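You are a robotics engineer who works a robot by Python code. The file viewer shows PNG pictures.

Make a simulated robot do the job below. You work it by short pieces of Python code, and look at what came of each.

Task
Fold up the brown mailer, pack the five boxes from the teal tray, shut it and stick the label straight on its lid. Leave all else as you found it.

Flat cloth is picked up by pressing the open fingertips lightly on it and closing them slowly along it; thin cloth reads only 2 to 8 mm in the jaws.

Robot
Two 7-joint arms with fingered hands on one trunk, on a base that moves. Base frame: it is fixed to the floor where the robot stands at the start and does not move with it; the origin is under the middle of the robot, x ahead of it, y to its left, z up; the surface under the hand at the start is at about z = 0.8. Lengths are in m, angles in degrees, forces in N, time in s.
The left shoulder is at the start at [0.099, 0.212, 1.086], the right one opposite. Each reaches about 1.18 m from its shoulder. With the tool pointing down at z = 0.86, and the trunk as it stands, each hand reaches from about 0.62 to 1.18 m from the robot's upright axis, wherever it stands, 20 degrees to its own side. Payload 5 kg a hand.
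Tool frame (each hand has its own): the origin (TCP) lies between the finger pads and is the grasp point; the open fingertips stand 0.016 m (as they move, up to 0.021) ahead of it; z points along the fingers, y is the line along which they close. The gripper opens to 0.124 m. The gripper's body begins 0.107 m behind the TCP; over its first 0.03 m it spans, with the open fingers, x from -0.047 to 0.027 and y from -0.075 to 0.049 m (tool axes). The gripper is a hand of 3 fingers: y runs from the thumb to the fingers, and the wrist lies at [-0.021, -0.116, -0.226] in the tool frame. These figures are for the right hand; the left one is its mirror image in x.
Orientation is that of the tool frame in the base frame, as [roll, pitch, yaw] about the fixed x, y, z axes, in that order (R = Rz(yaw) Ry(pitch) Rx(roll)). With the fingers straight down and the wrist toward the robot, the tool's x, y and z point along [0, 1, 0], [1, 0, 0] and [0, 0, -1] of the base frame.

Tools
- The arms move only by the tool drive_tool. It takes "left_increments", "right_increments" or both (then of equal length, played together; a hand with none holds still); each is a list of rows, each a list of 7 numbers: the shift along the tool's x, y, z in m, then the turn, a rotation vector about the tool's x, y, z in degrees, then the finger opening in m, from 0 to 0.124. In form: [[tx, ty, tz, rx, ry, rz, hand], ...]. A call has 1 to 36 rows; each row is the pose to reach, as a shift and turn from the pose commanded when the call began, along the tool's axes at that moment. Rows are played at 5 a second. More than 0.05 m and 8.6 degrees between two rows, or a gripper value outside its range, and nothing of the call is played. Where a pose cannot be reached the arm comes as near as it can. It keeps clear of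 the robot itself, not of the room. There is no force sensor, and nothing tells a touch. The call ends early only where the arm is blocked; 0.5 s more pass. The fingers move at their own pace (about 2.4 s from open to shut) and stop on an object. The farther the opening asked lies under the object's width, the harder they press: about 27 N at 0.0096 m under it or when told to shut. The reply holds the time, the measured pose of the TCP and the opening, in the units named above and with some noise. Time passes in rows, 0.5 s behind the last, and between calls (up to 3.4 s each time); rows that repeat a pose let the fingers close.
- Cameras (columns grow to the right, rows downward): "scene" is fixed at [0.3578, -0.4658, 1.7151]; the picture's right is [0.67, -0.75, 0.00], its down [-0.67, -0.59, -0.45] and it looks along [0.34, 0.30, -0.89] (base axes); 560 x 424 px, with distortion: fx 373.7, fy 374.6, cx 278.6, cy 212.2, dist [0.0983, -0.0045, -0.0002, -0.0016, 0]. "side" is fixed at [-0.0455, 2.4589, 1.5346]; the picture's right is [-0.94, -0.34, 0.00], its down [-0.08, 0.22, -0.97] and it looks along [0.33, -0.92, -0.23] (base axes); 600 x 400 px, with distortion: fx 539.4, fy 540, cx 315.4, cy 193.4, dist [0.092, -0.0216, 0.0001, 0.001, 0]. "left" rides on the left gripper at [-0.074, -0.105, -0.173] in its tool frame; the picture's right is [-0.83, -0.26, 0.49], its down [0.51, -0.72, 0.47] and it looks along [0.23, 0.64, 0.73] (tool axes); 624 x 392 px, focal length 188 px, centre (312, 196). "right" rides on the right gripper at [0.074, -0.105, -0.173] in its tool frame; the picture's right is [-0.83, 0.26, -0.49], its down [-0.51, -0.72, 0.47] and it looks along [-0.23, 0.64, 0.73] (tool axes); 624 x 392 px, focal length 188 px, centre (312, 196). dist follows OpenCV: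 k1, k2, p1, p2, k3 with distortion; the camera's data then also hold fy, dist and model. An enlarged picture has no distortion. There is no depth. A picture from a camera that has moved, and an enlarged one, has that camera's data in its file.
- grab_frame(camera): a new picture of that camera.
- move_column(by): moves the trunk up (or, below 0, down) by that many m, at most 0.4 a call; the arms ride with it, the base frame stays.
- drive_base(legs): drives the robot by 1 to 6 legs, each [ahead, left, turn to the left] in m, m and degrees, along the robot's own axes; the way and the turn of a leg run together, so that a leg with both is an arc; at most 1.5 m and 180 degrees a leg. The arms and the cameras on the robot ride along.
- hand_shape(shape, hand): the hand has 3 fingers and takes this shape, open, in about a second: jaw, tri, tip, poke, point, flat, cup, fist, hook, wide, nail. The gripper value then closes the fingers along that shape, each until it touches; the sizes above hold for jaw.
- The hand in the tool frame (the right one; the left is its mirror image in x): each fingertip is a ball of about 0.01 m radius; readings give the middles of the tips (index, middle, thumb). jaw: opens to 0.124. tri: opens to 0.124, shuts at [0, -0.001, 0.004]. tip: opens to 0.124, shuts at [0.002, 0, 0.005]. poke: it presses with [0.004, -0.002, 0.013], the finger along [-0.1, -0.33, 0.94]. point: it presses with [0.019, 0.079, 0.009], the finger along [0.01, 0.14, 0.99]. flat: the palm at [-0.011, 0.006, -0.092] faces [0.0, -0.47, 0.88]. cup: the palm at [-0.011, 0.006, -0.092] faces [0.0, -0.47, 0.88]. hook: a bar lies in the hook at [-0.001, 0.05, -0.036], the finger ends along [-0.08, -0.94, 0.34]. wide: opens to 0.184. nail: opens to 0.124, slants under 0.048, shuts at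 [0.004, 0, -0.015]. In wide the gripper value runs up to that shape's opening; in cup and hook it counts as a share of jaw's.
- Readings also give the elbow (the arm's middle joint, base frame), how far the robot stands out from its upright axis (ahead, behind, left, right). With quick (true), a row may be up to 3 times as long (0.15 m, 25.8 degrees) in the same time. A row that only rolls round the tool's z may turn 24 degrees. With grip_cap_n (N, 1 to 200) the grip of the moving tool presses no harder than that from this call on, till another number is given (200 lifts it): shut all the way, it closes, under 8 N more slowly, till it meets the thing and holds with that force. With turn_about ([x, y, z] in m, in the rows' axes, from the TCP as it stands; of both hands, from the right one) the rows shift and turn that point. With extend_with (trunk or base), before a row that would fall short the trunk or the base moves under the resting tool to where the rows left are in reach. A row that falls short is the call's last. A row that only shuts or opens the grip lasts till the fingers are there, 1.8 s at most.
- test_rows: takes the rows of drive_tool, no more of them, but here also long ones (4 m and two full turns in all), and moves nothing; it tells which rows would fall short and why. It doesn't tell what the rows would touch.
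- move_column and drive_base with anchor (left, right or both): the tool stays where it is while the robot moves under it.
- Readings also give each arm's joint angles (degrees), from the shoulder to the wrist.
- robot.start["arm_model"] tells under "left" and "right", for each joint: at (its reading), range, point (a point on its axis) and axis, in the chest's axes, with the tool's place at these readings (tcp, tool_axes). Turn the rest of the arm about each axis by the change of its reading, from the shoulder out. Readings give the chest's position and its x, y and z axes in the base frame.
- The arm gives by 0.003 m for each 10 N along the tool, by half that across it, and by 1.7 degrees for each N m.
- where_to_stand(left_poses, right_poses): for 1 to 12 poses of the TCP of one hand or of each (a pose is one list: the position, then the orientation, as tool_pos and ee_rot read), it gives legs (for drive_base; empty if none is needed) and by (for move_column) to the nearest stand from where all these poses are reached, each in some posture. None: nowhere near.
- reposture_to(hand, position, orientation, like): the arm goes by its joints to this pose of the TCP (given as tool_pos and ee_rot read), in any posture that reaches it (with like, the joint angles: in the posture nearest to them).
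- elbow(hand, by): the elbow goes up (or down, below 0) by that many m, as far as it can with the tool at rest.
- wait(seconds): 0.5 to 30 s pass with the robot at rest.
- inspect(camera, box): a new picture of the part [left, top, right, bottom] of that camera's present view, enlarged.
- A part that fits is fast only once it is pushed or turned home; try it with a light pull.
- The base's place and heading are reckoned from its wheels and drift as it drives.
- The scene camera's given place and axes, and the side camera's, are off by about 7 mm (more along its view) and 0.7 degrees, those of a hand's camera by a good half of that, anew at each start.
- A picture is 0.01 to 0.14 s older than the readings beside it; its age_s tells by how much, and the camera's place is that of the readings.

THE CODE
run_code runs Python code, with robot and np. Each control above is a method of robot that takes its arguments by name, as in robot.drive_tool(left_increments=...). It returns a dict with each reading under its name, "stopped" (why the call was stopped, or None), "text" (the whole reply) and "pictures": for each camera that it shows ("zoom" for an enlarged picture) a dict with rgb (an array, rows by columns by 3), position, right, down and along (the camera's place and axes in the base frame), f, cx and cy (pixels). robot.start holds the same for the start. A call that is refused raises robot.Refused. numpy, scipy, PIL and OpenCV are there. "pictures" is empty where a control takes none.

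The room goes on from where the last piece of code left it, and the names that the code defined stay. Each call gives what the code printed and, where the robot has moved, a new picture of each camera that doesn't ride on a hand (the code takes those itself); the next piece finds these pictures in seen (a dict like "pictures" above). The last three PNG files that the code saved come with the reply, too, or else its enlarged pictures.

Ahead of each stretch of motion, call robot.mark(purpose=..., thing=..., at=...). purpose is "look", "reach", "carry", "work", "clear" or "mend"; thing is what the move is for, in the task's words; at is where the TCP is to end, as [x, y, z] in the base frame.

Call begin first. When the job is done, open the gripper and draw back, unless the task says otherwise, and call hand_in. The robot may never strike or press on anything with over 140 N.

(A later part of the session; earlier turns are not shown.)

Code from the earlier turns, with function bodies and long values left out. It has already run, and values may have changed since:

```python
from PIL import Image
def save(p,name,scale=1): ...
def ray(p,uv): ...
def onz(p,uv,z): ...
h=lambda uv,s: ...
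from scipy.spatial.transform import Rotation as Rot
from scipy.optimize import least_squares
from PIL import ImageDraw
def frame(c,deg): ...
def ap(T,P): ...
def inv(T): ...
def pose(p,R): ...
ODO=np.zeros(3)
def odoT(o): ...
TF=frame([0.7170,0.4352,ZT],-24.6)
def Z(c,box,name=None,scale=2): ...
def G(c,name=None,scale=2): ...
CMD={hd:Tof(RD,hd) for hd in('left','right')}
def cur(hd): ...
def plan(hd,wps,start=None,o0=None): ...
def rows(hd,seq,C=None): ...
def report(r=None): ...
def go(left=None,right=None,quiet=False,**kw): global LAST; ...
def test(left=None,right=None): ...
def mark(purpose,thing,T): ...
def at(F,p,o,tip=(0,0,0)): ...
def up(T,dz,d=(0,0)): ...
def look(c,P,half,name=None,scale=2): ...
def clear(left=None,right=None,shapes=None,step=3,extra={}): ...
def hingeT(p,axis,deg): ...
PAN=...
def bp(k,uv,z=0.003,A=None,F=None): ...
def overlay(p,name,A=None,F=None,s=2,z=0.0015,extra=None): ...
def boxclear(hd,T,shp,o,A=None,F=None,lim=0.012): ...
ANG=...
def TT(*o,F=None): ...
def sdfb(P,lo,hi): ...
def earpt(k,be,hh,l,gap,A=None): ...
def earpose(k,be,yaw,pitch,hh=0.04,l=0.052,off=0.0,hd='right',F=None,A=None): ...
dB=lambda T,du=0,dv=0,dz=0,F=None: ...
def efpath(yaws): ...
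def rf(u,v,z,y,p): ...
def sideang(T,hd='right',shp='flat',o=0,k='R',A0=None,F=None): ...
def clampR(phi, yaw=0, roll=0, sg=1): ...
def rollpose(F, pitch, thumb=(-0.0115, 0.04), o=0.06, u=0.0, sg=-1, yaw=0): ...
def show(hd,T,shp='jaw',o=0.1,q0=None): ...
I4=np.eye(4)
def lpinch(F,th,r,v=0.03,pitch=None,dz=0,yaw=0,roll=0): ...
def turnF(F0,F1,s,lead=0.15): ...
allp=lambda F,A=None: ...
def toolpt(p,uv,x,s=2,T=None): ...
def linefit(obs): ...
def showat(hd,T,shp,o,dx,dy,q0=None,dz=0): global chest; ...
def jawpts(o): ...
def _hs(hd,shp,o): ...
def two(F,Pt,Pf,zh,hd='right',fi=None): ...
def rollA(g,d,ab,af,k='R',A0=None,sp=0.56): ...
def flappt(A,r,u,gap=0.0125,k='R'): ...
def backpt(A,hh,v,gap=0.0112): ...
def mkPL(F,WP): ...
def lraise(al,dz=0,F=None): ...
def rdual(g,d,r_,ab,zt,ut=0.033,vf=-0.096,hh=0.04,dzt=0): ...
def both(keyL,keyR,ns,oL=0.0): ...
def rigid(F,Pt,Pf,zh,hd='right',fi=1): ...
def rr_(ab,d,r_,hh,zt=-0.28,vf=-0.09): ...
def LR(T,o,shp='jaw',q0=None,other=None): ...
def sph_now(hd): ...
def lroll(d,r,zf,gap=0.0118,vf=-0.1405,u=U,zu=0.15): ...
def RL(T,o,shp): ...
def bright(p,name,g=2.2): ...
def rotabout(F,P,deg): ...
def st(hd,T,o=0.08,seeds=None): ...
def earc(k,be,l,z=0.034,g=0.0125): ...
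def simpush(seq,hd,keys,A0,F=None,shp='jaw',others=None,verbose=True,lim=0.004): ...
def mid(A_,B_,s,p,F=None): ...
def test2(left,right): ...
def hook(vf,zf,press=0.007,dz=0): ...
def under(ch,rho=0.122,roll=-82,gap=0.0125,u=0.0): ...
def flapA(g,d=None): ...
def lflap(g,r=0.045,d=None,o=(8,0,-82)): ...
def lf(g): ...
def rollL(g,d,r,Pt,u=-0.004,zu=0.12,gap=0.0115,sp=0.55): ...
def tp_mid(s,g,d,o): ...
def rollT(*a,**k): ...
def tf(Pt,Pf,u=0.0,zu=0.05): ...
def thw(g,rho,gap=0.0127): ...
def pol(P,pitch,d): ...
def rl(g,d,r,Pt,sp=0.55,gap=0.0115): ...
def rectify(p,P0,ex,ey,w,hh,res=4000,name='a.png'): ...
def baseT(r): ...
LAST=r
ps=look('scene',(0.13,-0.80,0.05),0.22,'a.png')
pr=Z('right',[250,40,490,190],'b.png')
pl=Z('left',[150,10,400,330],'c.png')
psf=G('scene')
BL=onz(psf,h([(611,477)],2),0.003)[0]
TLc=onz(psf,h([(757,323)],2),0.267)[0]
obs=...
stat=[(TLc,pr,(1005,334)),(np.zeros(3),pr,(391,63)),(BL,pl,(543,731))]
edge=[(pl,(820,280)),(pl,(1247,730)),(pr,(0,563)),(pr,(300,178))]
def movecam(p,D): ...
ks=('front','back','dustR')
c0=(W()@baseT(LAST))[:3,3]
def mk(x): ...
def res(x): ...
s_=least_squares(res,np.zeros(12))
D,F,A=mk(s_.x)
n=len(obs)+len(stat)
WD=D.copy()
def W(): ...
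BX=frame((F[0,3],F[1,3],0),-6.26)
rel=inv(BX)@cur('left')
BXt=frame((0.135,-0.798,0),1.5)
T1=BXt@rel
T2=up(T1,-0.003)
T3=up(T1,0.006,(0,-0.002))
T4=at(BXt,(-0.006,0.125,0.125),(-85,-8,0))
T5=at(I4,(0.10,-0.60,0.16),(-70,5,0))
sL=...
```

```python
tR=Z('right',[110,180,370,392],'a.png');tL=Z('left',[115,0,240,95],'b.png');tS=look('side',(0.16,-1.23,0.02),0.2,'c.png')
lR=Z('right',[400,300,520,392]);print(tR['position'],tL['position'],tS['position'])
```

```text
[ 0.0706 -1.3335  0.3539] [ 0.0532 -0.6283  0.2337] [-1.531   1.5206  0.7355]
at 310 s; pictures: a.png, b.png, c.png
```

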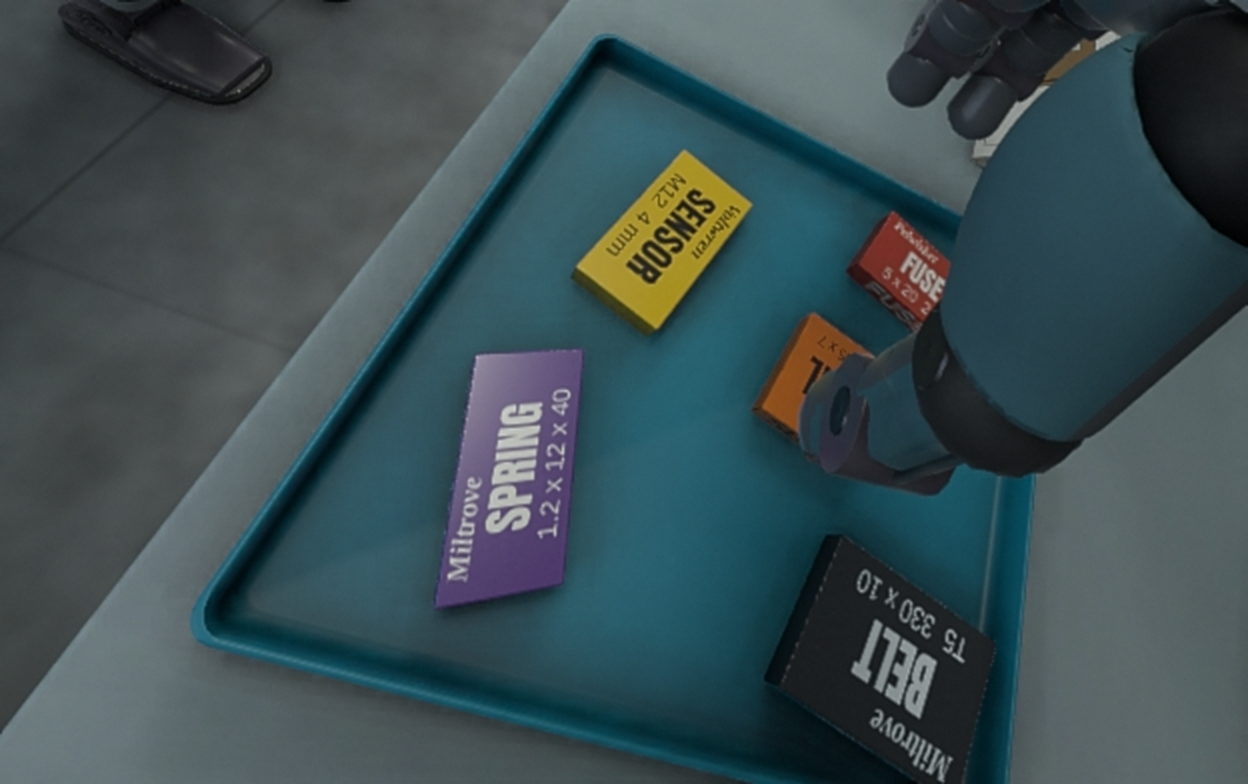

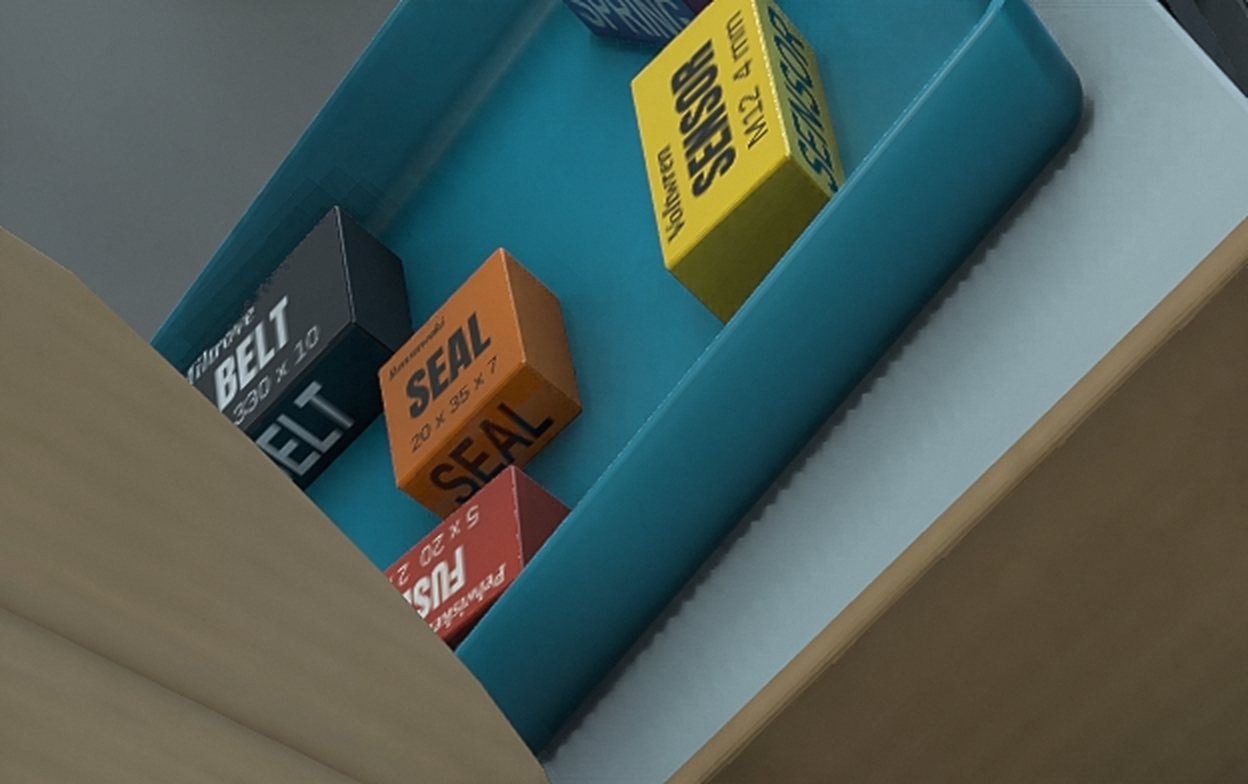

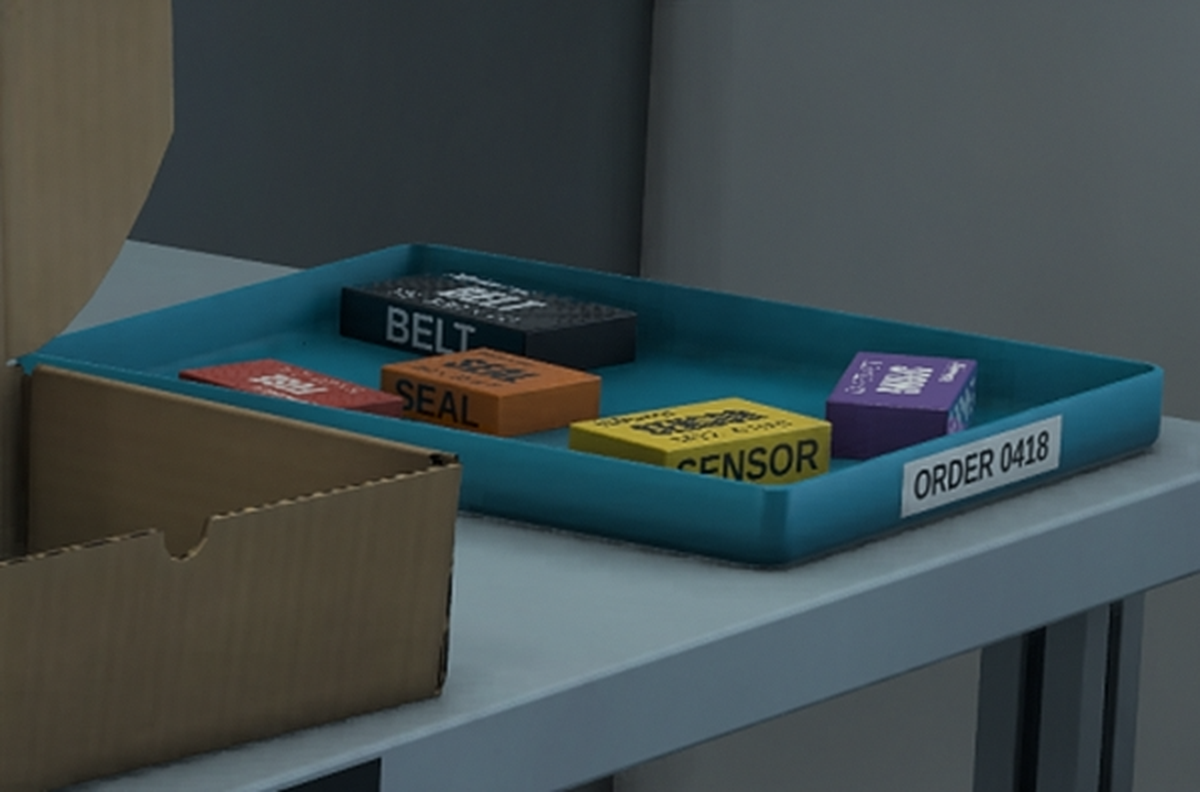

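```python
report()
print(BX,BXt,ANG)
print([(np.round(T[:3,3],3).tolist(),round(o,3)) for T,o in sL])
p=G('scene','a.png');p2=G('right','b.png');p3=G('left','c.png')
```

```text
left pos [ 0.1204 -0.6708  0.0365] err mm [-0.4  0.1  0.1] rot err [-0.6  0.1  0.2] w 0.0146 jaw q [106, 45, -106, 101, -88, 60, 136] elb [-0.11 -0.32  0.43]
   tips [[0.1099, -0.6829, 0.0268], [0.1333, -0.6859, 0.0277], [0.1222, -0.6597, 0.0385]]
right pos [ 0.1449 -1.2349  0.1888] err mm [ 0.2  0.  -1.2] rot err [ 0.2 -0.1  0.4] w 0.0859 jaw q [130, 65, -123, 90, -44, 62, 99] elb [-0.24 -1.48  0.54]
   tips [[0.1373, -1.1837, 0.1837], [0.162, -1.1832, 0.1845], [0.1435, -1.2875, 0.1846]]
t 309.8 stopped None
[[ 0.994   0.109   0.      0.1134]
 [-0.109   0.994   0.     -0.798 ]
 [ 0.      0.      1.      0.    ]
 [ 0.      0.      0.      1.    ]] [[ 0.9997 -0.0262  0.      0.135 ]
 [ 0.0262  0.9997  0.     -0.798 ]
 [ 0.      0.      1.      0.    ]
 [ 0.      0.      0.      1.    ]] {'base': 0.0, 'front': np.float64(86.09686183520152), 'back': np.float64(85.35628374818873), 'lid': -1, 'tuck': 0.0, 'efL': 90, 'ebL': 90, 'sideL': 90, 'spineL': 90, 'innerL': 90, 'dustL': np.float64(1.9447395646025047), 'efR': 90, 'ebR': 90, 'sideR': 90, 'spineR': 90, 'innerR': 90, 'dustR': np.float64(16.51635435412316)}
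[([0.121, -0.671, 0.036], np.float64(0.0)), ([0.122, -0.671, 0.036], np.float64(0.0)), ([0.123, -0.671, 0.036], np.float64(0.0)), ([0.124, -0.671, 0.036], np.float64(0.0)), ([0.125, -0.671, 0.036], np.float64(0.0)), ([0.125, -0.671, 0.035], np.float64(0.0)), ([0.125, -0.671, 0.033], 0.0), ([0.125, -0.671, 0.034], np.float64(0.014)), ([0.125, -0.672, 0.037], np.float64(0.025)), ([0.125, -0.673, 0.04], np.float64(0.037)), ([0.125, -0.673, 0.047], np.float64(0.046)), ([0.125, -0.673, 0.065], np.float64(0.048)), ([0.125, -0.673, 0.082], np.float64(0.05)), ([0.126, -0.673, 0.099], np.float64(0.052)), ([0.126, -0.673, 0.117], np.float64(0.054)), ([0.122, -0.664, 0.13], np.float64(0.056)), ([0.116, -0.645, 0.138], np.float64(0.057)), ([0.11, -0.627, 0.147], np.float64(0.058)), ([0.103, -0.609, 0.156], np.float64(0.059)), ([0.1, -0.6, 0.16], 0.06)]
at 310 s; pictures: a.png, b.png, c.png
```

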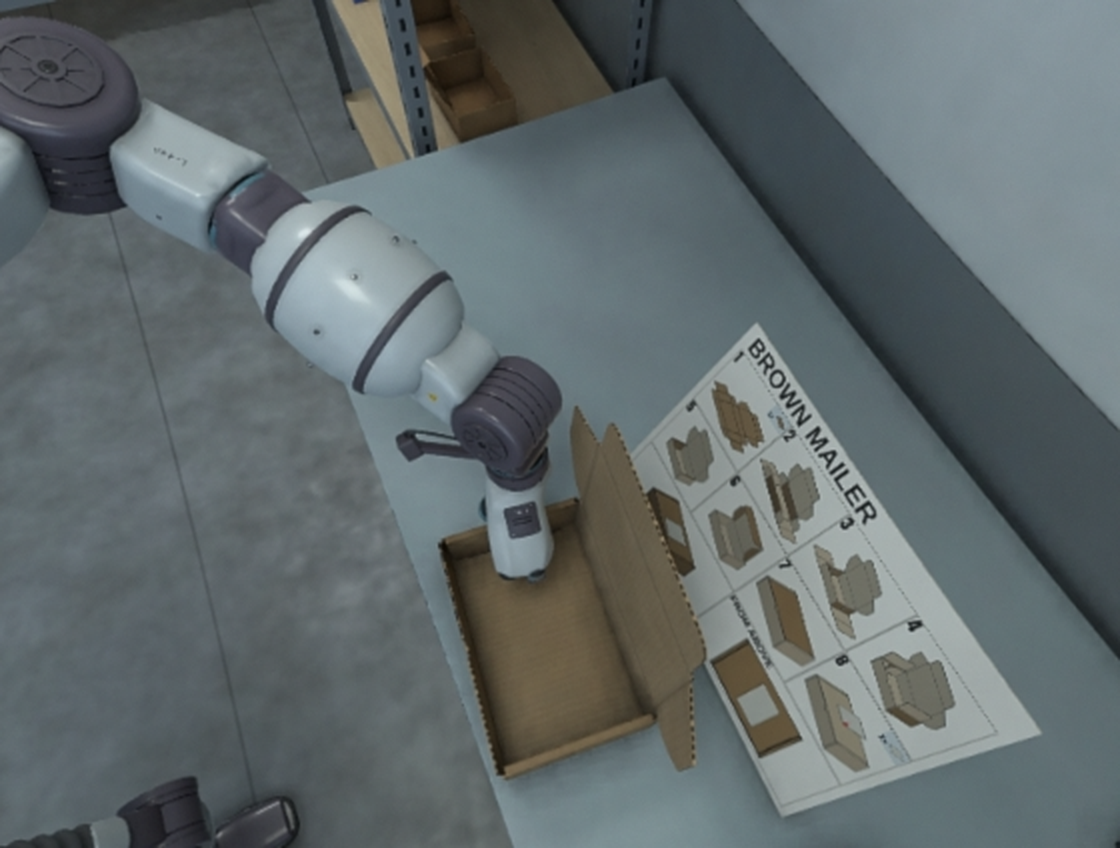

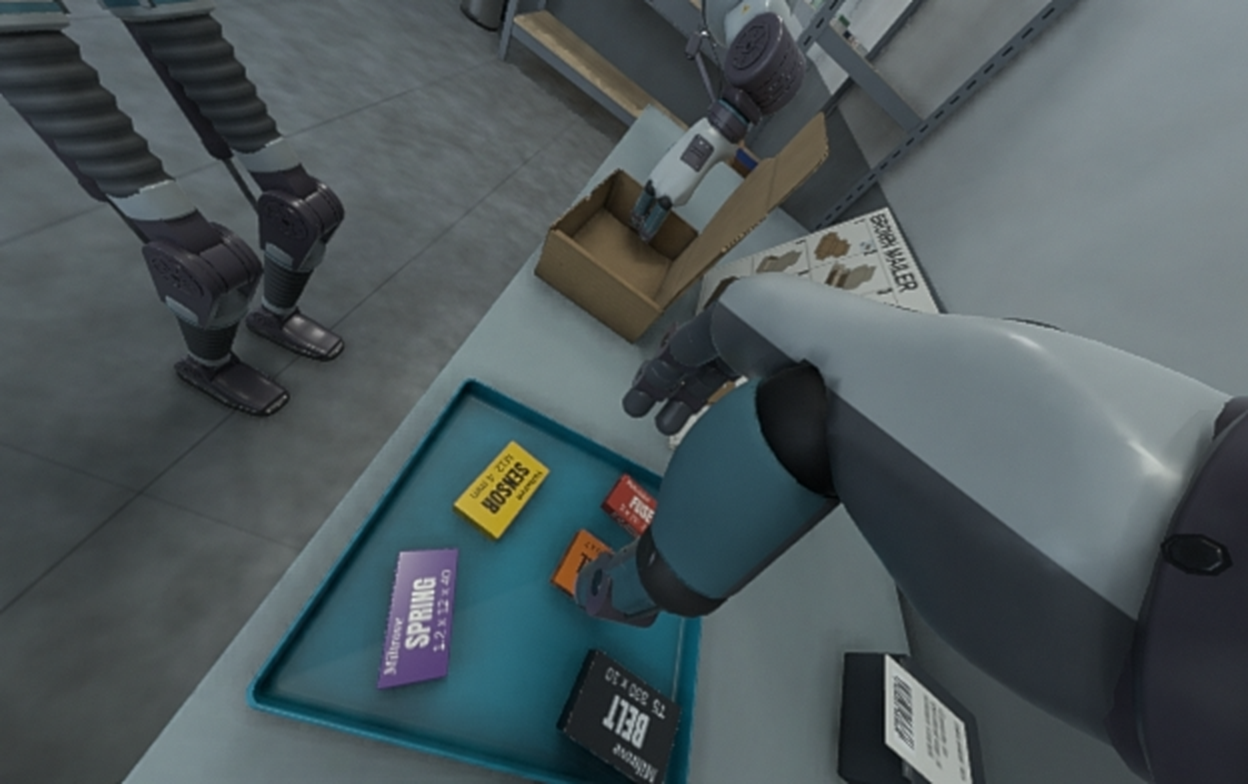

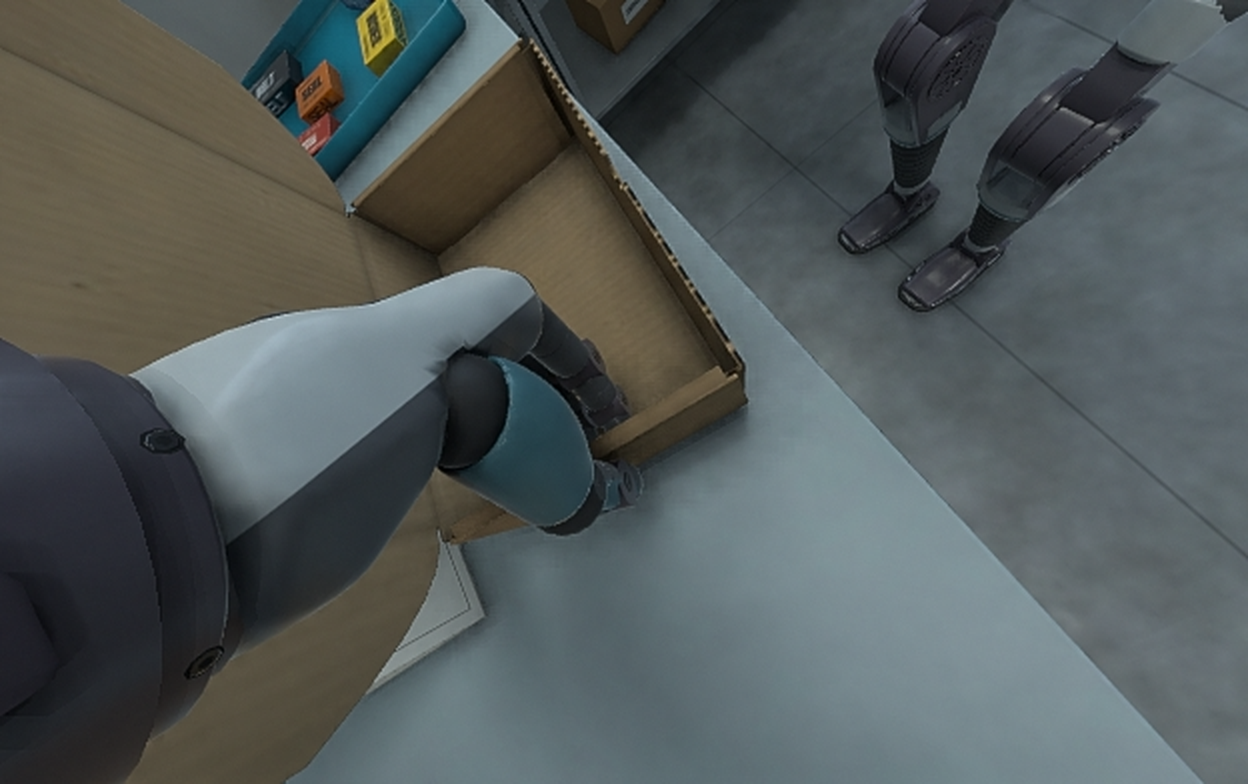

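```python
save(tR,'a.png',2);save(tL,'b.png',2);save(lR,'c.png',2)
print(tR['position'],tL['position'],tR['rgb'].shape,tR['f'],tL['f'])
```

```text
[ 0.0706 -1.3335  0.3539] [ 0.0532 -0.6283  0.2337] (392, 624, 3) 347.3 775.0
at 310 s; pictures: a.png, b.png, c.png
```

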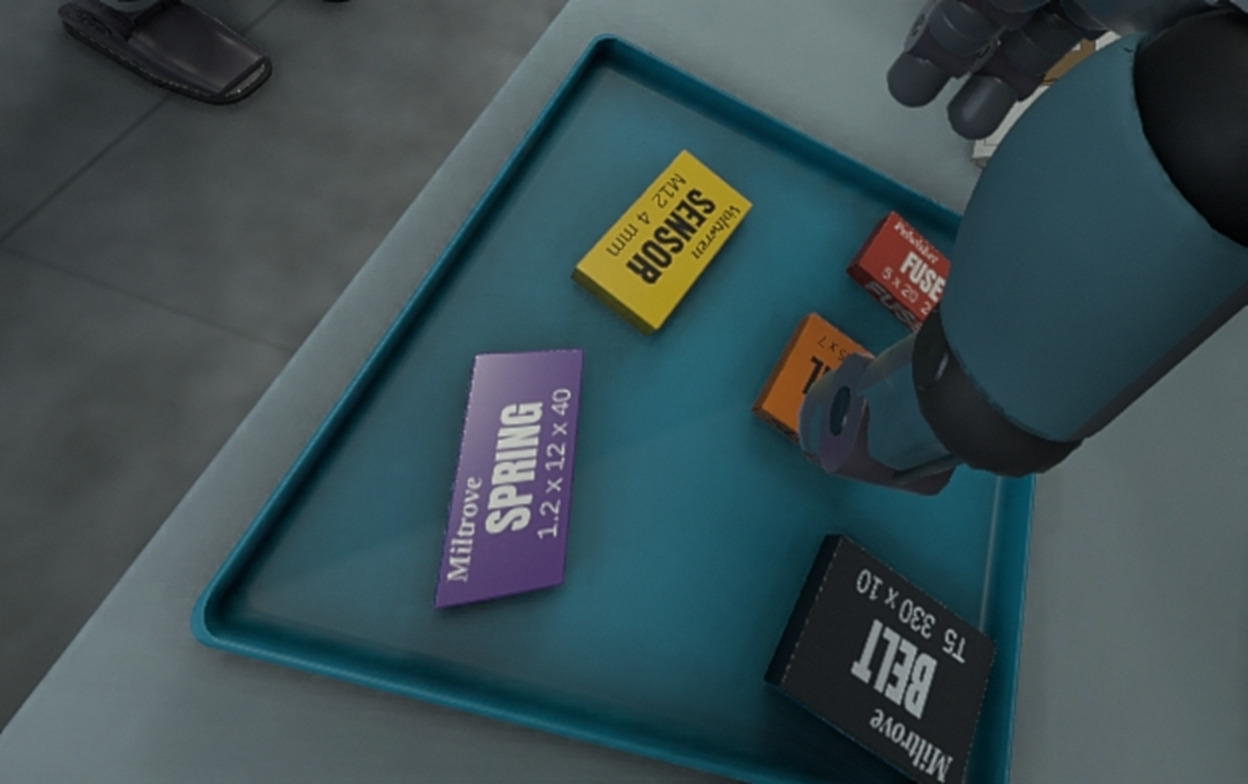

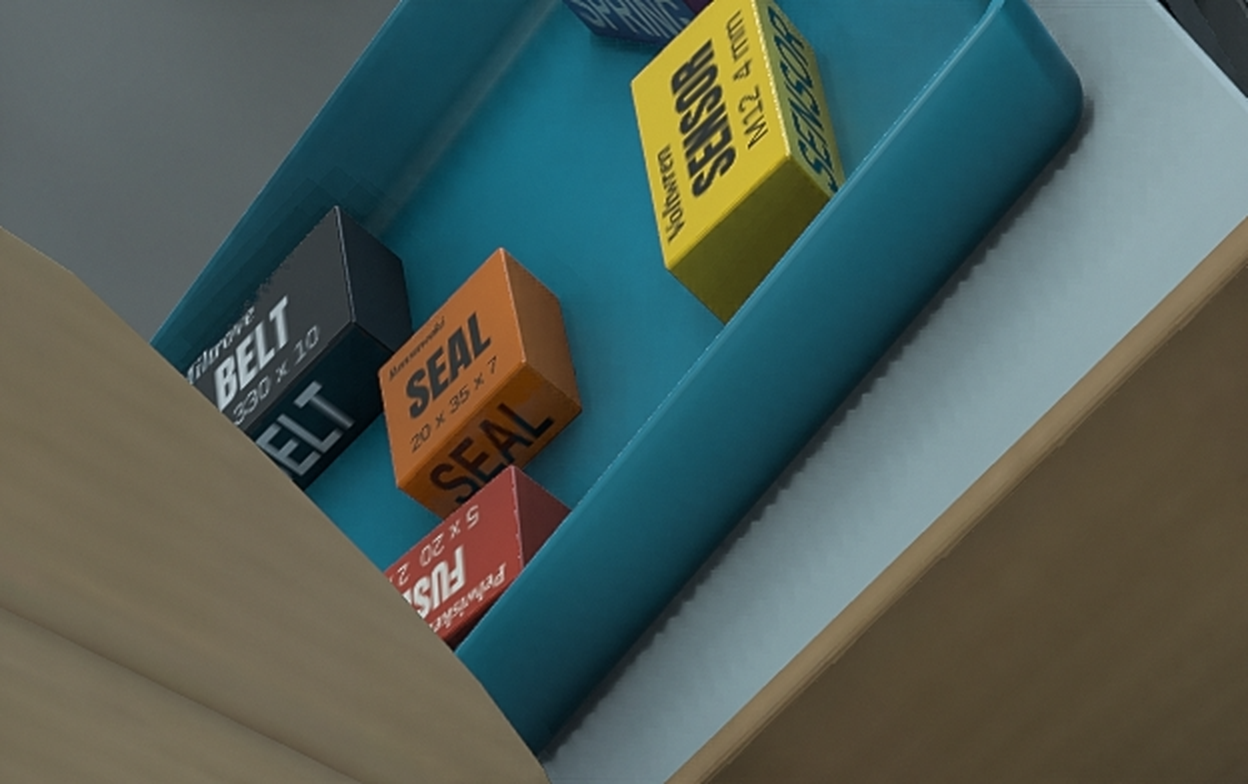

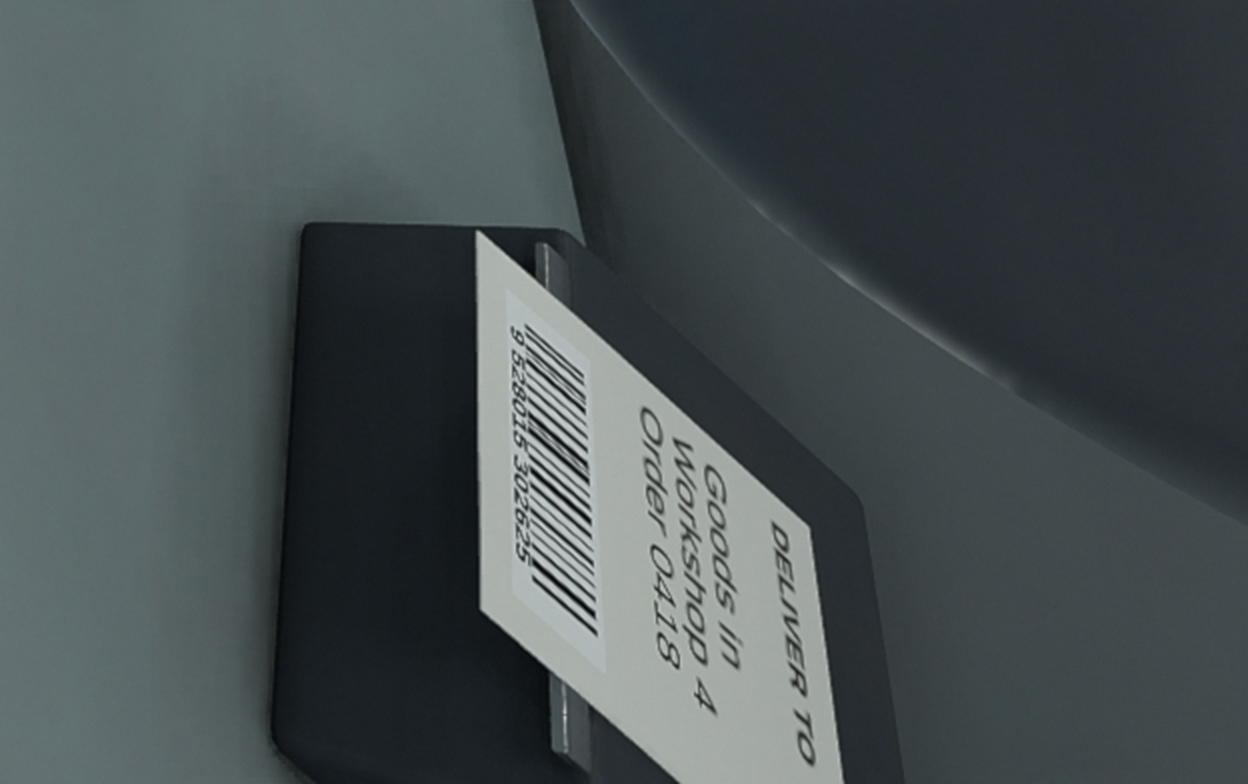

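```python
for nm,o in dict(sensA=((tR,(685,151),2),(tL,(791,159),2)),sensB=((tR,(752,204),2),(tL,(668,268),2)),sensC=((tR,(652,318),2),(tL,(631,81),2)),seal=((tR,(813,313),2),(tL,(527,366),2)),fuse1=((tR,(893,212),2),(tL,(522,565),2)),fuse2=((tR,(856,260),2),(tL,(512,466),2)),belt1=((tR,(838,535),2),(tL,(353,320),2)),belt2=((tR,(779,684),2),(tL,(336,206),2))).items():
    print(nm,TT(*o,F=I4))
zA=Z('right',[215,210,335,285],'a.png');zB=Z('right',[160,265,290,350],'b.png');zC=Z('right',[250,310,380,392],'c.png')
```

```text
sensA (array([ 0.0935, -1.1644,  0.0192]), 0.0008)
sensB (array([ 0.1361, -1.1749,  0.0197]), 0.0007)
sensC (array([ 0.1157, -1.2449,  0.0209]), 0.0025)
seal (array([ 0.1877, -1.2115,  0.0147]), 0.0007)
fuse1 (array([ 0.2136, -1.1413,  0.0189]), 0.0002)
fuse2 (array([ 0.2022, -1.1767,  0.0177]), 0.0017)
belt1 (array([ 0.2299, -1.297 ,  0.017 ]), 0.0013)
belt2 (array([ 0.2195, -1.3495,  0.0173]), 0.0008)
at 310 s; pictures: a.png, b.png, c.png
```

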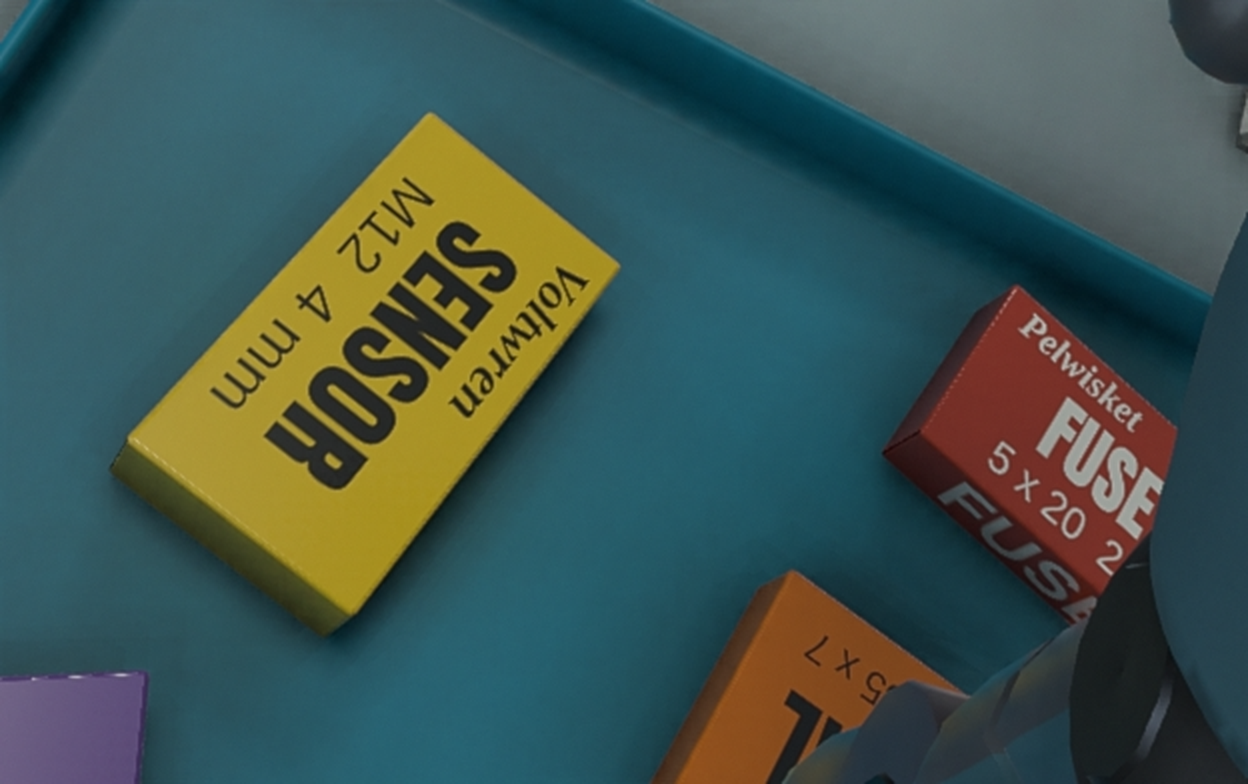

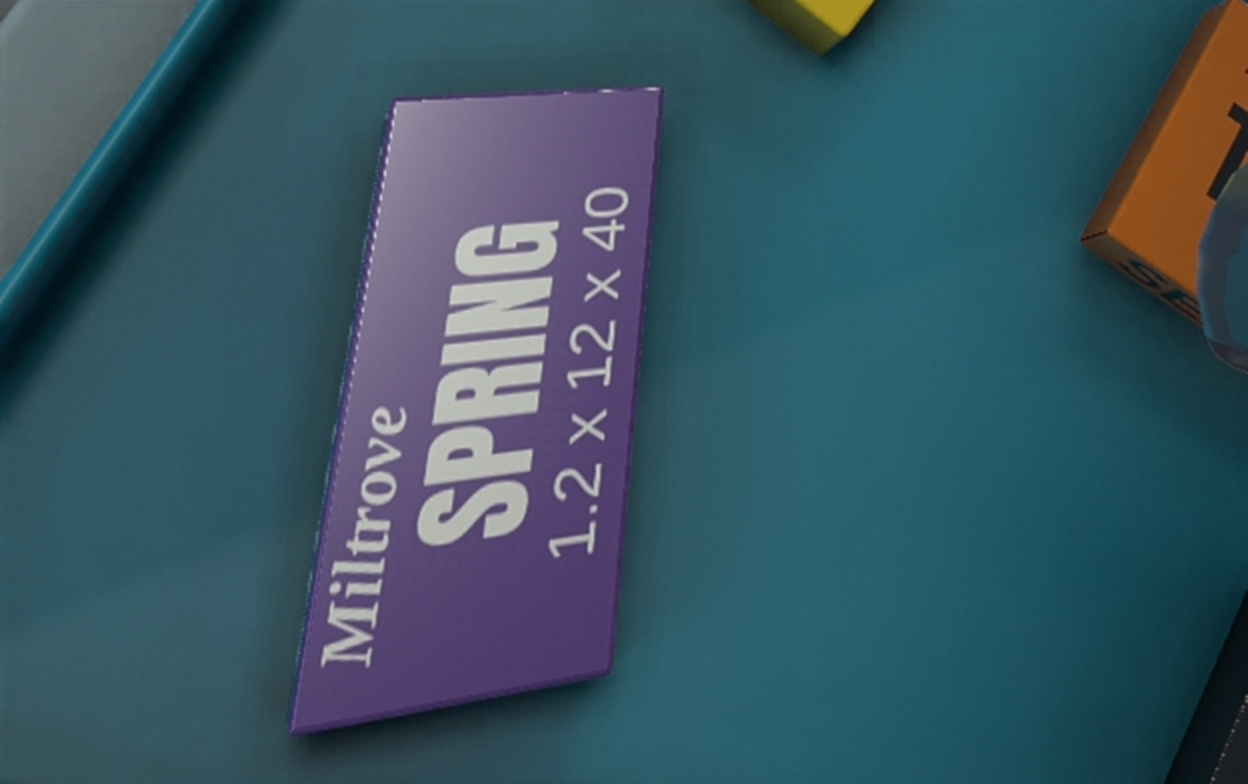

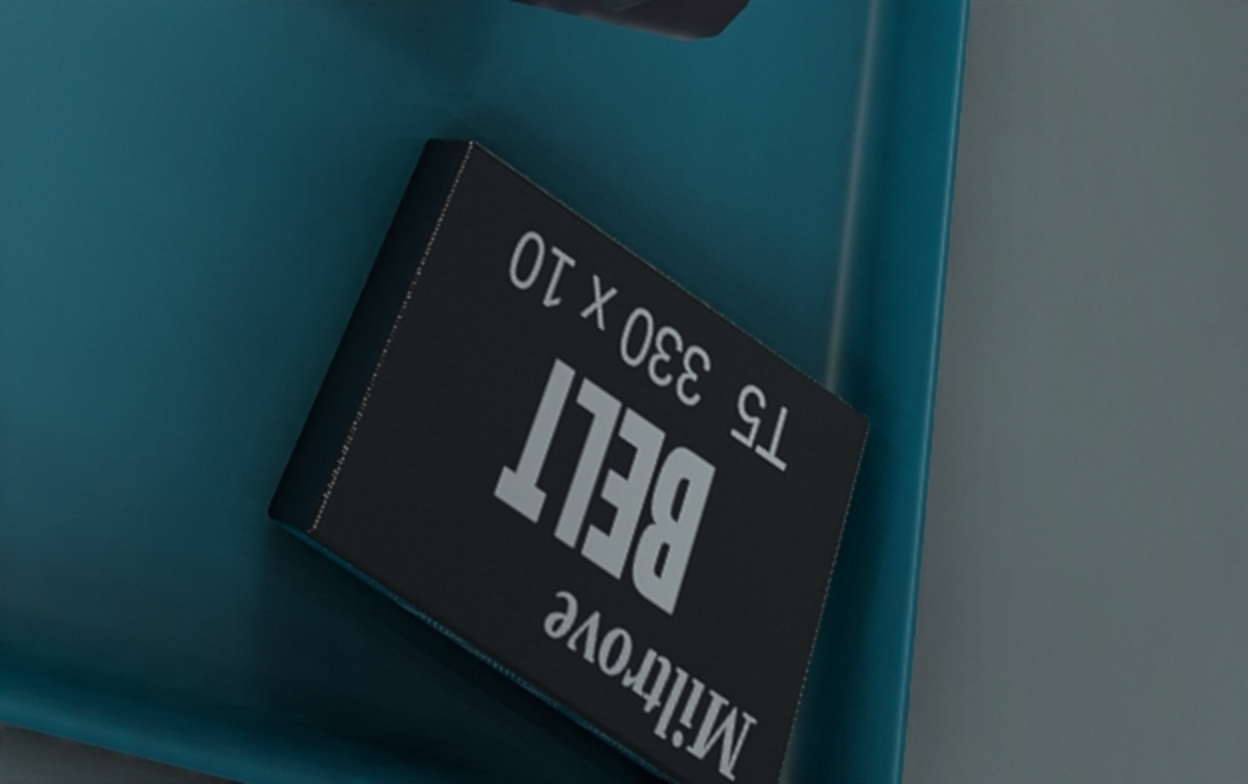

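```python
def corner(x,s,z0=0.003):
    cu,cv,a,L_,W_,H_=x
    return ap(frame([cu,cv,z0],a),np.array([s[0]*L_/2,s[1]*W_/2,s[2]*H_]))
# local x along the long side
OB={
'SENSOR':([0.104,-1.205,76,0.073,0.044,0.025],[((1,1,1),zA,(430,113)),((1,-1,1),zA,(620,266)),((-1,-1,1),zA,(354,614)),((-1,1,1),zA,(128,436)),((-1,1,0),zA,(110,467)),((-1,-1,0),zA,(325,635)),
   ((1,1,1),tL,(791,159)),((1,-1,1),tL,(668,268)),((-1,-1,1),tL,(631,81))]),
'SEAL':([0.2,-1.235,-12,0.05,0.04,0.025],[((-1,1,1),zA,(794,570)),((-1,1,0),zA,(758,590)),((-1,-1,1),zB,(1105,232)),((-1,-1,0),zB,(1081,240)),
   ((-1,-1,1),tL,(501,248)),((1,-1,1),tL,(379,371)),((1,1,1),tL,(398,486)),((-1,1,1),tL,(527,366)),((-1,1,0),tL,(581,410)),((-1,-1,0),tL,(557,297))]),
'FUSE':([0.235,-1.165,-18,0.055,0.037,0.025],[((-1,1,1),zA,(1017,285)),((-1,-1,1),zA,(920,430)),((-1,-1,0),zA,(884,453)),((-1,-1,1),tL,(512,466)),((-1,1,1),tL,(522,565))]),
'BELT':([0.26,-1.33,-11,0.075,0.053,0.025],[((-1,1,1),zC,(472,141)),((-1,1,0),zC,(428,140)),((-1,-1,1),zC,(314,530)),((-1,-1,0),zC,(268,514)),((1,1,1),zC,(869,420)),((-1,-1,1),tL,(336,206)),((-1,1,1),tL,(353,320)),((-1,-1,0),tL,(404,263))]),
'SPRING':([0.08,-1.31,45,0.09,0.045,0.025],[((1,1,1),zB,(391,99)),((1,-1,1),zB,(663,87)),((-1,-1,1),zB,(609,674)),((-1,1,1),zB,(290,735)),((-1,-1,0),tL,(595,35)),((1,-1,0),tL,(688,48))][:5])}
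names=list(OB)
def resid(X):
    r=[];dR=Rot.from_rotvec(X[-3:]).as_matrix()
    for i,n in enumerate(names):
        x=X[6*i:6*i+6]
        for s,p,uv in OB[n][1]:
            d=ray(p,h(uv,2))[0]
            if p is tL: d=dR@d
            v=corner(x,s)-p['position'];r+=list((v-d*(v@d))*1000)
        r+=list((x-np.array(OB[n][0]))*np.array([1,1,0.001,10,10,30]))
    return np.r_[r,X[-3:]*50]
s_=least_squares(resid,np.r_[np.concatenate([OB[n][0] for n in names]),0,0,0],x_scale='jac')
IT={n:s_.x[6*i:6*i+6].copy() for i,n in enumerate(names)}
k=0
for n in names:
    m=len(OB[n][1]);print(n,IT[n].round(4),np.linalg.norm(s_.fun[k:k+3*m].reshape(-1,3),axis=1).round(1));k+=3*m+6
print(np.degrees(s_.x[-3:]))
# tray rim
for uv in [(608,35),(195,630),(1034,480),(1008,780),(770,782),(960,215)]:
    print(uv,onz(tR,h([uv],2),0.03).round(3),onz(tR,h([uv],2),0.04).round(3))
print(TT((tR,(603,37),2),(tL,(1003,0),2),F=I4))
```

```text
SENSOR [ 0.1047 -1.207  75.5848  0.0744  0.0444  0.0188] [0.3 0.1 0.4 0.2 0.1 0.2 0.7 0.2 0.8]
SEAL [  0.2081  -1.2427 -11.8505   0.0544   0.0495   0.0149] [0.2 0.5 0.4 0.3 0.3 0.4 0.2 0.8 0.1 0.3]
FUSE [  0.2338  -1.1684 -15.9586   0.055    0.038    0.0175] [0.8 0.6 0.2 0.6 0.7]
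BELT [  0.2671  -1.3329 -11.9154   0.0891   0.0538   0.0176] [0.2 0.  0.4 0.4 0.1 0.1 0.2 0.5]
SPRING [  0.0906  -1.3113 113.2391   0.0796   0.0394   0.0192] [0.1 0.1 0.1 0.1 0.1]
[-0.2086 -0.0587 -0.1853]
(608, 35) [[ 0.031 -1.131  0.03 ]] [[ 0.032 -1.137  0.04 ]]
(195, 630) [[ 0.03  -1.373  0.03 ]] [[ 0.032 -1.372  0.04 ]]
(1034, 480) [[ 0.322 -1.248  0.03 ]] [[ 0.314 -1.251  0.04 ]]
(1008, 780) [[ 0.322 -1.357  0.03 ]] [[ 0.314 -1.357  0.04 ]]
(770, 782) [[ 0.219 -1.374  0.03 ]] [[ 0.214 -1.373  0.04 ]]
(960, 215) [[ 0.251 -1.129  0.03 ]] [[ 0.246 -1.135  0.04 ]]
(array([ 0.0301, -1.129 ,  0.023 ]), 0.0015)
at 310 s; pictures: none, as the robot has not moved
```

```python
for j in robot.start['arm_model']['right']['joints'] if 'joints' in robot.start['arm_model']['right'] else []: print(j['range'])
for k,v in PAN.items():
    if k in('lid','tuck','dustL','dustR','front','back'): print(k,v)
for o in (0,0.02,0.04,0.06,0.08,0.1,0.124):
    th,fs=jawpts(o);print(o,np.round(th,3).tolist(),np.round(fs[0],3).tolist())
im=rectify(tR,(0.36,-1.09,0.025),(0,-1,0),(-1,0,0),0.32,0.36,3000,None)
im=Image.fromarray(np.clip(im*1.7,0,255).astype('uint8'));d=ImageDraw.Draw(im)
for u_ in np.arange(0.0,0.361,0.05): d.line([(0,(0.36-u_)*3000),(15,(0.36-u_)*3000)],fill='white');d.text((17,(0.36-u_)*3000-5),f'{u_:.2f}',fill='white')
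for v_ in np.arange(-1.10,-1.41,-0.05): d.line([((-1.09-v_)*3000,0),((-1.09-v_)*3000,15)],fill='white');d.text(((-1.09-v_)*3000-12,17),f'{v_:.2f}',fill='white')
im.save('a.png')
```

```text
front ('base', (-0.082, 0, 0.0015), (0, 1, 0), [(-0.082, 0.126), (-0.154, 0.126), (-0.154, 0.0115), (-0.144, 0), (-0.154, -0.0115), (-0.154, -0.126), (-0.082, -0.126)])
back ('base', (0.081, 0, 0.0015), (0, -1, 0), [(0.081, 0.126), (0.155, 0.126), (0.155, -0.126), (0.081, -0.126)])
lid ('back', (0.155, 0, 0.0015), (0, -1, 0), [(0.155, 0.118), (0.315, 0.118), (0.315, -0.118), (0.155, -0.118)])
tuck ('lid', (0.315, 0, 0.0015), (0, -1, 0), [(0.315, 0.113), (0.365, 0.113), (0.376, 0.108), (0.381, 0.097), (0.381, -0.097), (0.376, -0.108), (0.365, -0.113), (0.315, -0.113)])
dustL ('lid', (0, 0.118, 0.0015), (1, 0, 0), [(0.157, 0.118), (0.163, 0.135), (0.19, 0.16), (0.225, 0.1805), (0.285, 0.1805), (0.307, 0.118)])
dustR ('lid', (0, -0.118, 0.0015), (-1, 0, 0), [(0.157, -0.118), (0.163, -0.135), (0.19, -0.16), (0.225, -0.1805), (0.285, -0.1805), (0.307, -0.118)])
0 [[0.008, -0.035, -0.118], [0.0, -0.04, -0.06], [0.0, -0.032, -0.018], [0.0, -0.011, 0.004]] [[0.01, 0.035, -0.095], [0.01, 0.047, -0.038], [0.009, 0.027, -0.012], [0.009, 0.01, 0.005]]
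0.02 [[0.008, -0.035, -0.118], [0.0, -0.042, -0.06], [0.0, -0.037, -0.018], [0.0, -0.021, 0.004]] [[0.01, 0.035, -0.095], [0.01, 0.051, -0.039], [0.009, 0.036, -0.013], [0.009, 0.02, 0.005]]
0.04 [[0.008, -0.035, -0.118], [0.0, -0.044, -0.06], [0.0, -0.041, -0.018], [0.0, -0.031, 0.003]] [[0.01, 0.035, -0.095], [0.01, 0.055, -0.041], [0.009, 0.044, -0.013], [0.009, 0.03, 0.005]]
0.06 [[0.008, -0.035, -0.118], [0.0, -0.046, -0.06], [0.0, -0.046, -0.018], [0.0, -0.041, 0.003]] [[0.01, 0.035, -0.095], [0.01, 0.059, -0.042], [0.009, 0.053, -0.014], [0.009, 0.04, 0.005]]
0.08 [[0.008, -0.035, -0.118], [0.0, -0.048, -0.061], [0.0, -0.051, -0.018], [0.0, -0.05, 0.003]] [[0.01, 0.035, -0.095], [0.01, 0.063, -0.043], [0.009, 0.061, -0.015], [0.009, 0.05, 0.005]]
0.1 [[0.008, -0.035, -0.118], [0.0, -0.05, -0.061], [0.0, -0.055, -0.018], [0.0, -0.06, 0.002]] [[0.01, 0.035, -0.095], [0.01, 0.067, -0.044], [0.009, 0.07, -0.015], [0.009, 0.06, 0.005]]
0.124 [[0.008, -0.035, -0.118], [0.0, -0.053, -0.061], [0.0, -0.061, -0.018], [0.0, -0.072, 0.002]] [[0.01, 0.035, -0.095], [0.01, 0.072, -0.046], [0.009, 0.08, -0.016], [0.009, 0.072, 0.004]]
at 310 s; pictures: a.png
```

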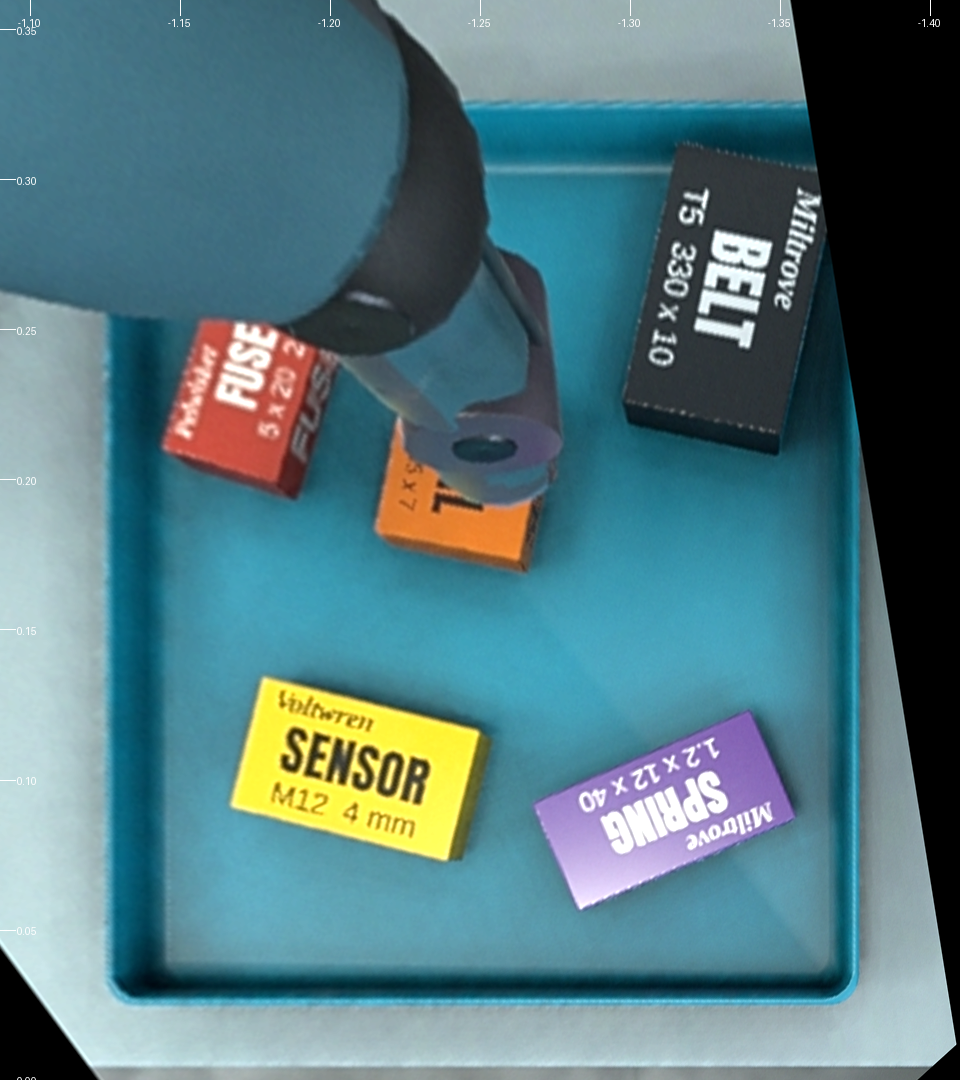

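```python
am=robot.start['arm_model']['right'];print([ (j['range']) for j in (am['joints'] if 'joints' in am else am.values()) if isinstance(j,dict)]);print(str(am)[:600])
def tq(hd,Ts,o=0.07):
    t=robot.test_rows(**{hd+'_increments':rows(hd,[(T,o) for T in Ts])})['text'];return ' '.join(l for l in t.split('\n') if 'fingertips' not in l)[:420]
for nm,p,y in [('fuse',(0.234,-1.168),164),('fuse',(0.234,-1.168),-16),('spring',(0.09,-1.311),23),('spring',(0.09,-1.311),113),('sensor',(0.105,-1.207),-14),('belt',(0.25,-1.33),78)]:
    print(nm,y,tq('right',[at(I4,(*p,0.12),((88+y)/2,0,0)),at(I4,(*p,0.07),(y,0,0)),at(I4,(*p,0.018),(y,0,0))]))
```

```text
[]
{'at': [94.03, 58.35, -32.4, 130.69, -117.75, 102.96, -127.99], 'range': [[-66.0, 170.0], [-23.0, 147.0], [-147.0, 147.0], [2.0, 144.0], [-164.0, 164.0], [-115.0, 115.0], [-172.0, 172.0]], 'point': [[0.02, -0.128, 0.0], [0.02, -0.2117, 0.0], [0.0951, -0.3339, 0.0053], [0.2846, -0.6089, 0.049], [0.3023, -0.5169, 0.1608], [0.2899, -0.2863, 0.3527], [0.3426, -0.2863, 0.3367]], 'axis': [[0.0, -1.0, 0.0], [0.0703, 0.0, -0.9975], [0.5234, -0.8513, 0.0369], [-0.7547, -0.443, 0.4839], [-0.0412, 0.7682, 0.6389], [-0.2281, 0.6154, -0.7545], [0.9572, 0.0, -0.2893]], 'slides': [False, False, False, False,
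fuse 164 every row is in reach
fuse -16 right hand would fall short: row 2, 3 (row 2: joint 5, 7 at its end (1 is at the shoulder); short by 0.018 m and 20.0 degrees; another posture of the arm reaches the last pose; with extend_with the robot looks for a place from which the rows are in reach)
spring 23 every row is in reach
spring 113 every row is in reach
sensor -14 right hand would fall short: row 2, 3 (row 2: joint 5, 7 at its end (1 is at the shoulder); short by 0.011 m and 12.0 degrees; another posture of the arm reaches the last pose; with extend_with the robot looks for a place from which the rows are in reach)
belt 78 every row is in reach
at 310 s; pictures: scene, side
```

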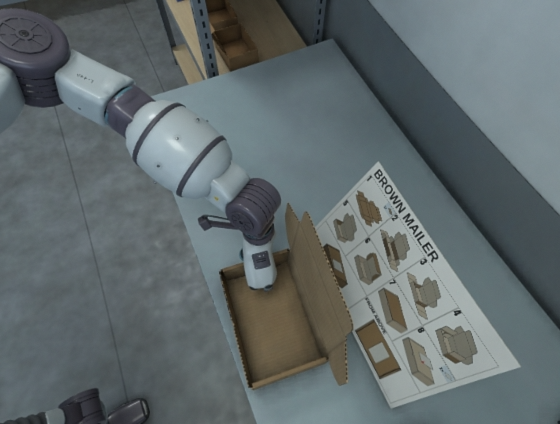

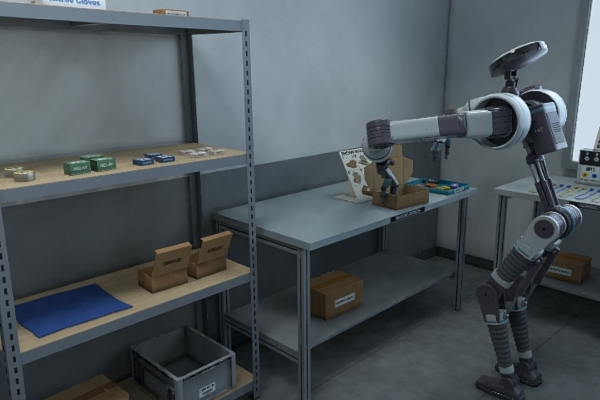

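```python
mark('work','brown mailer: set it square on the table',sL[6][0])
go(left=sL[:7])
p=G('scene');overlay(p,'a.png',ANG,BXt)
```

```text
["left joints allow a turn about the tool's z of: [330.0, -20.0]"]
left pos [ 0.1241 -0.6713  0.0354] err mm [-1.  -0.1  2. ] rot err [-1.3  0.   0. ] w 0.0154 jaw q [106, 46, -105, 100, -89, 58, 143] elb [-0.11 -0.31  0.43]
   tips [[0.1163, -0.6845, 0.0266], [0.1396, -0.6864, 0.0261], [0.1263, -0.6586, 0.0378]]
right pos [ 0.1455 -1.2337  0.1903] err mm [0.8 1.2 0.3] rot err [ 0.1 -0.1  0.4] w 0.0859 jaw q [130, 65, -123, 90, -44, 62, 99] elb [-0.24 -1.48  0.54]
   tips [[0.1378, -1.1826, 0.1851], [0.1626, -1.1821, 0.1859], [0.1441, -1.2863, 0.1862]]
t 311.7 stopped None
at 312 s; pictures: scene, side, a.png
```

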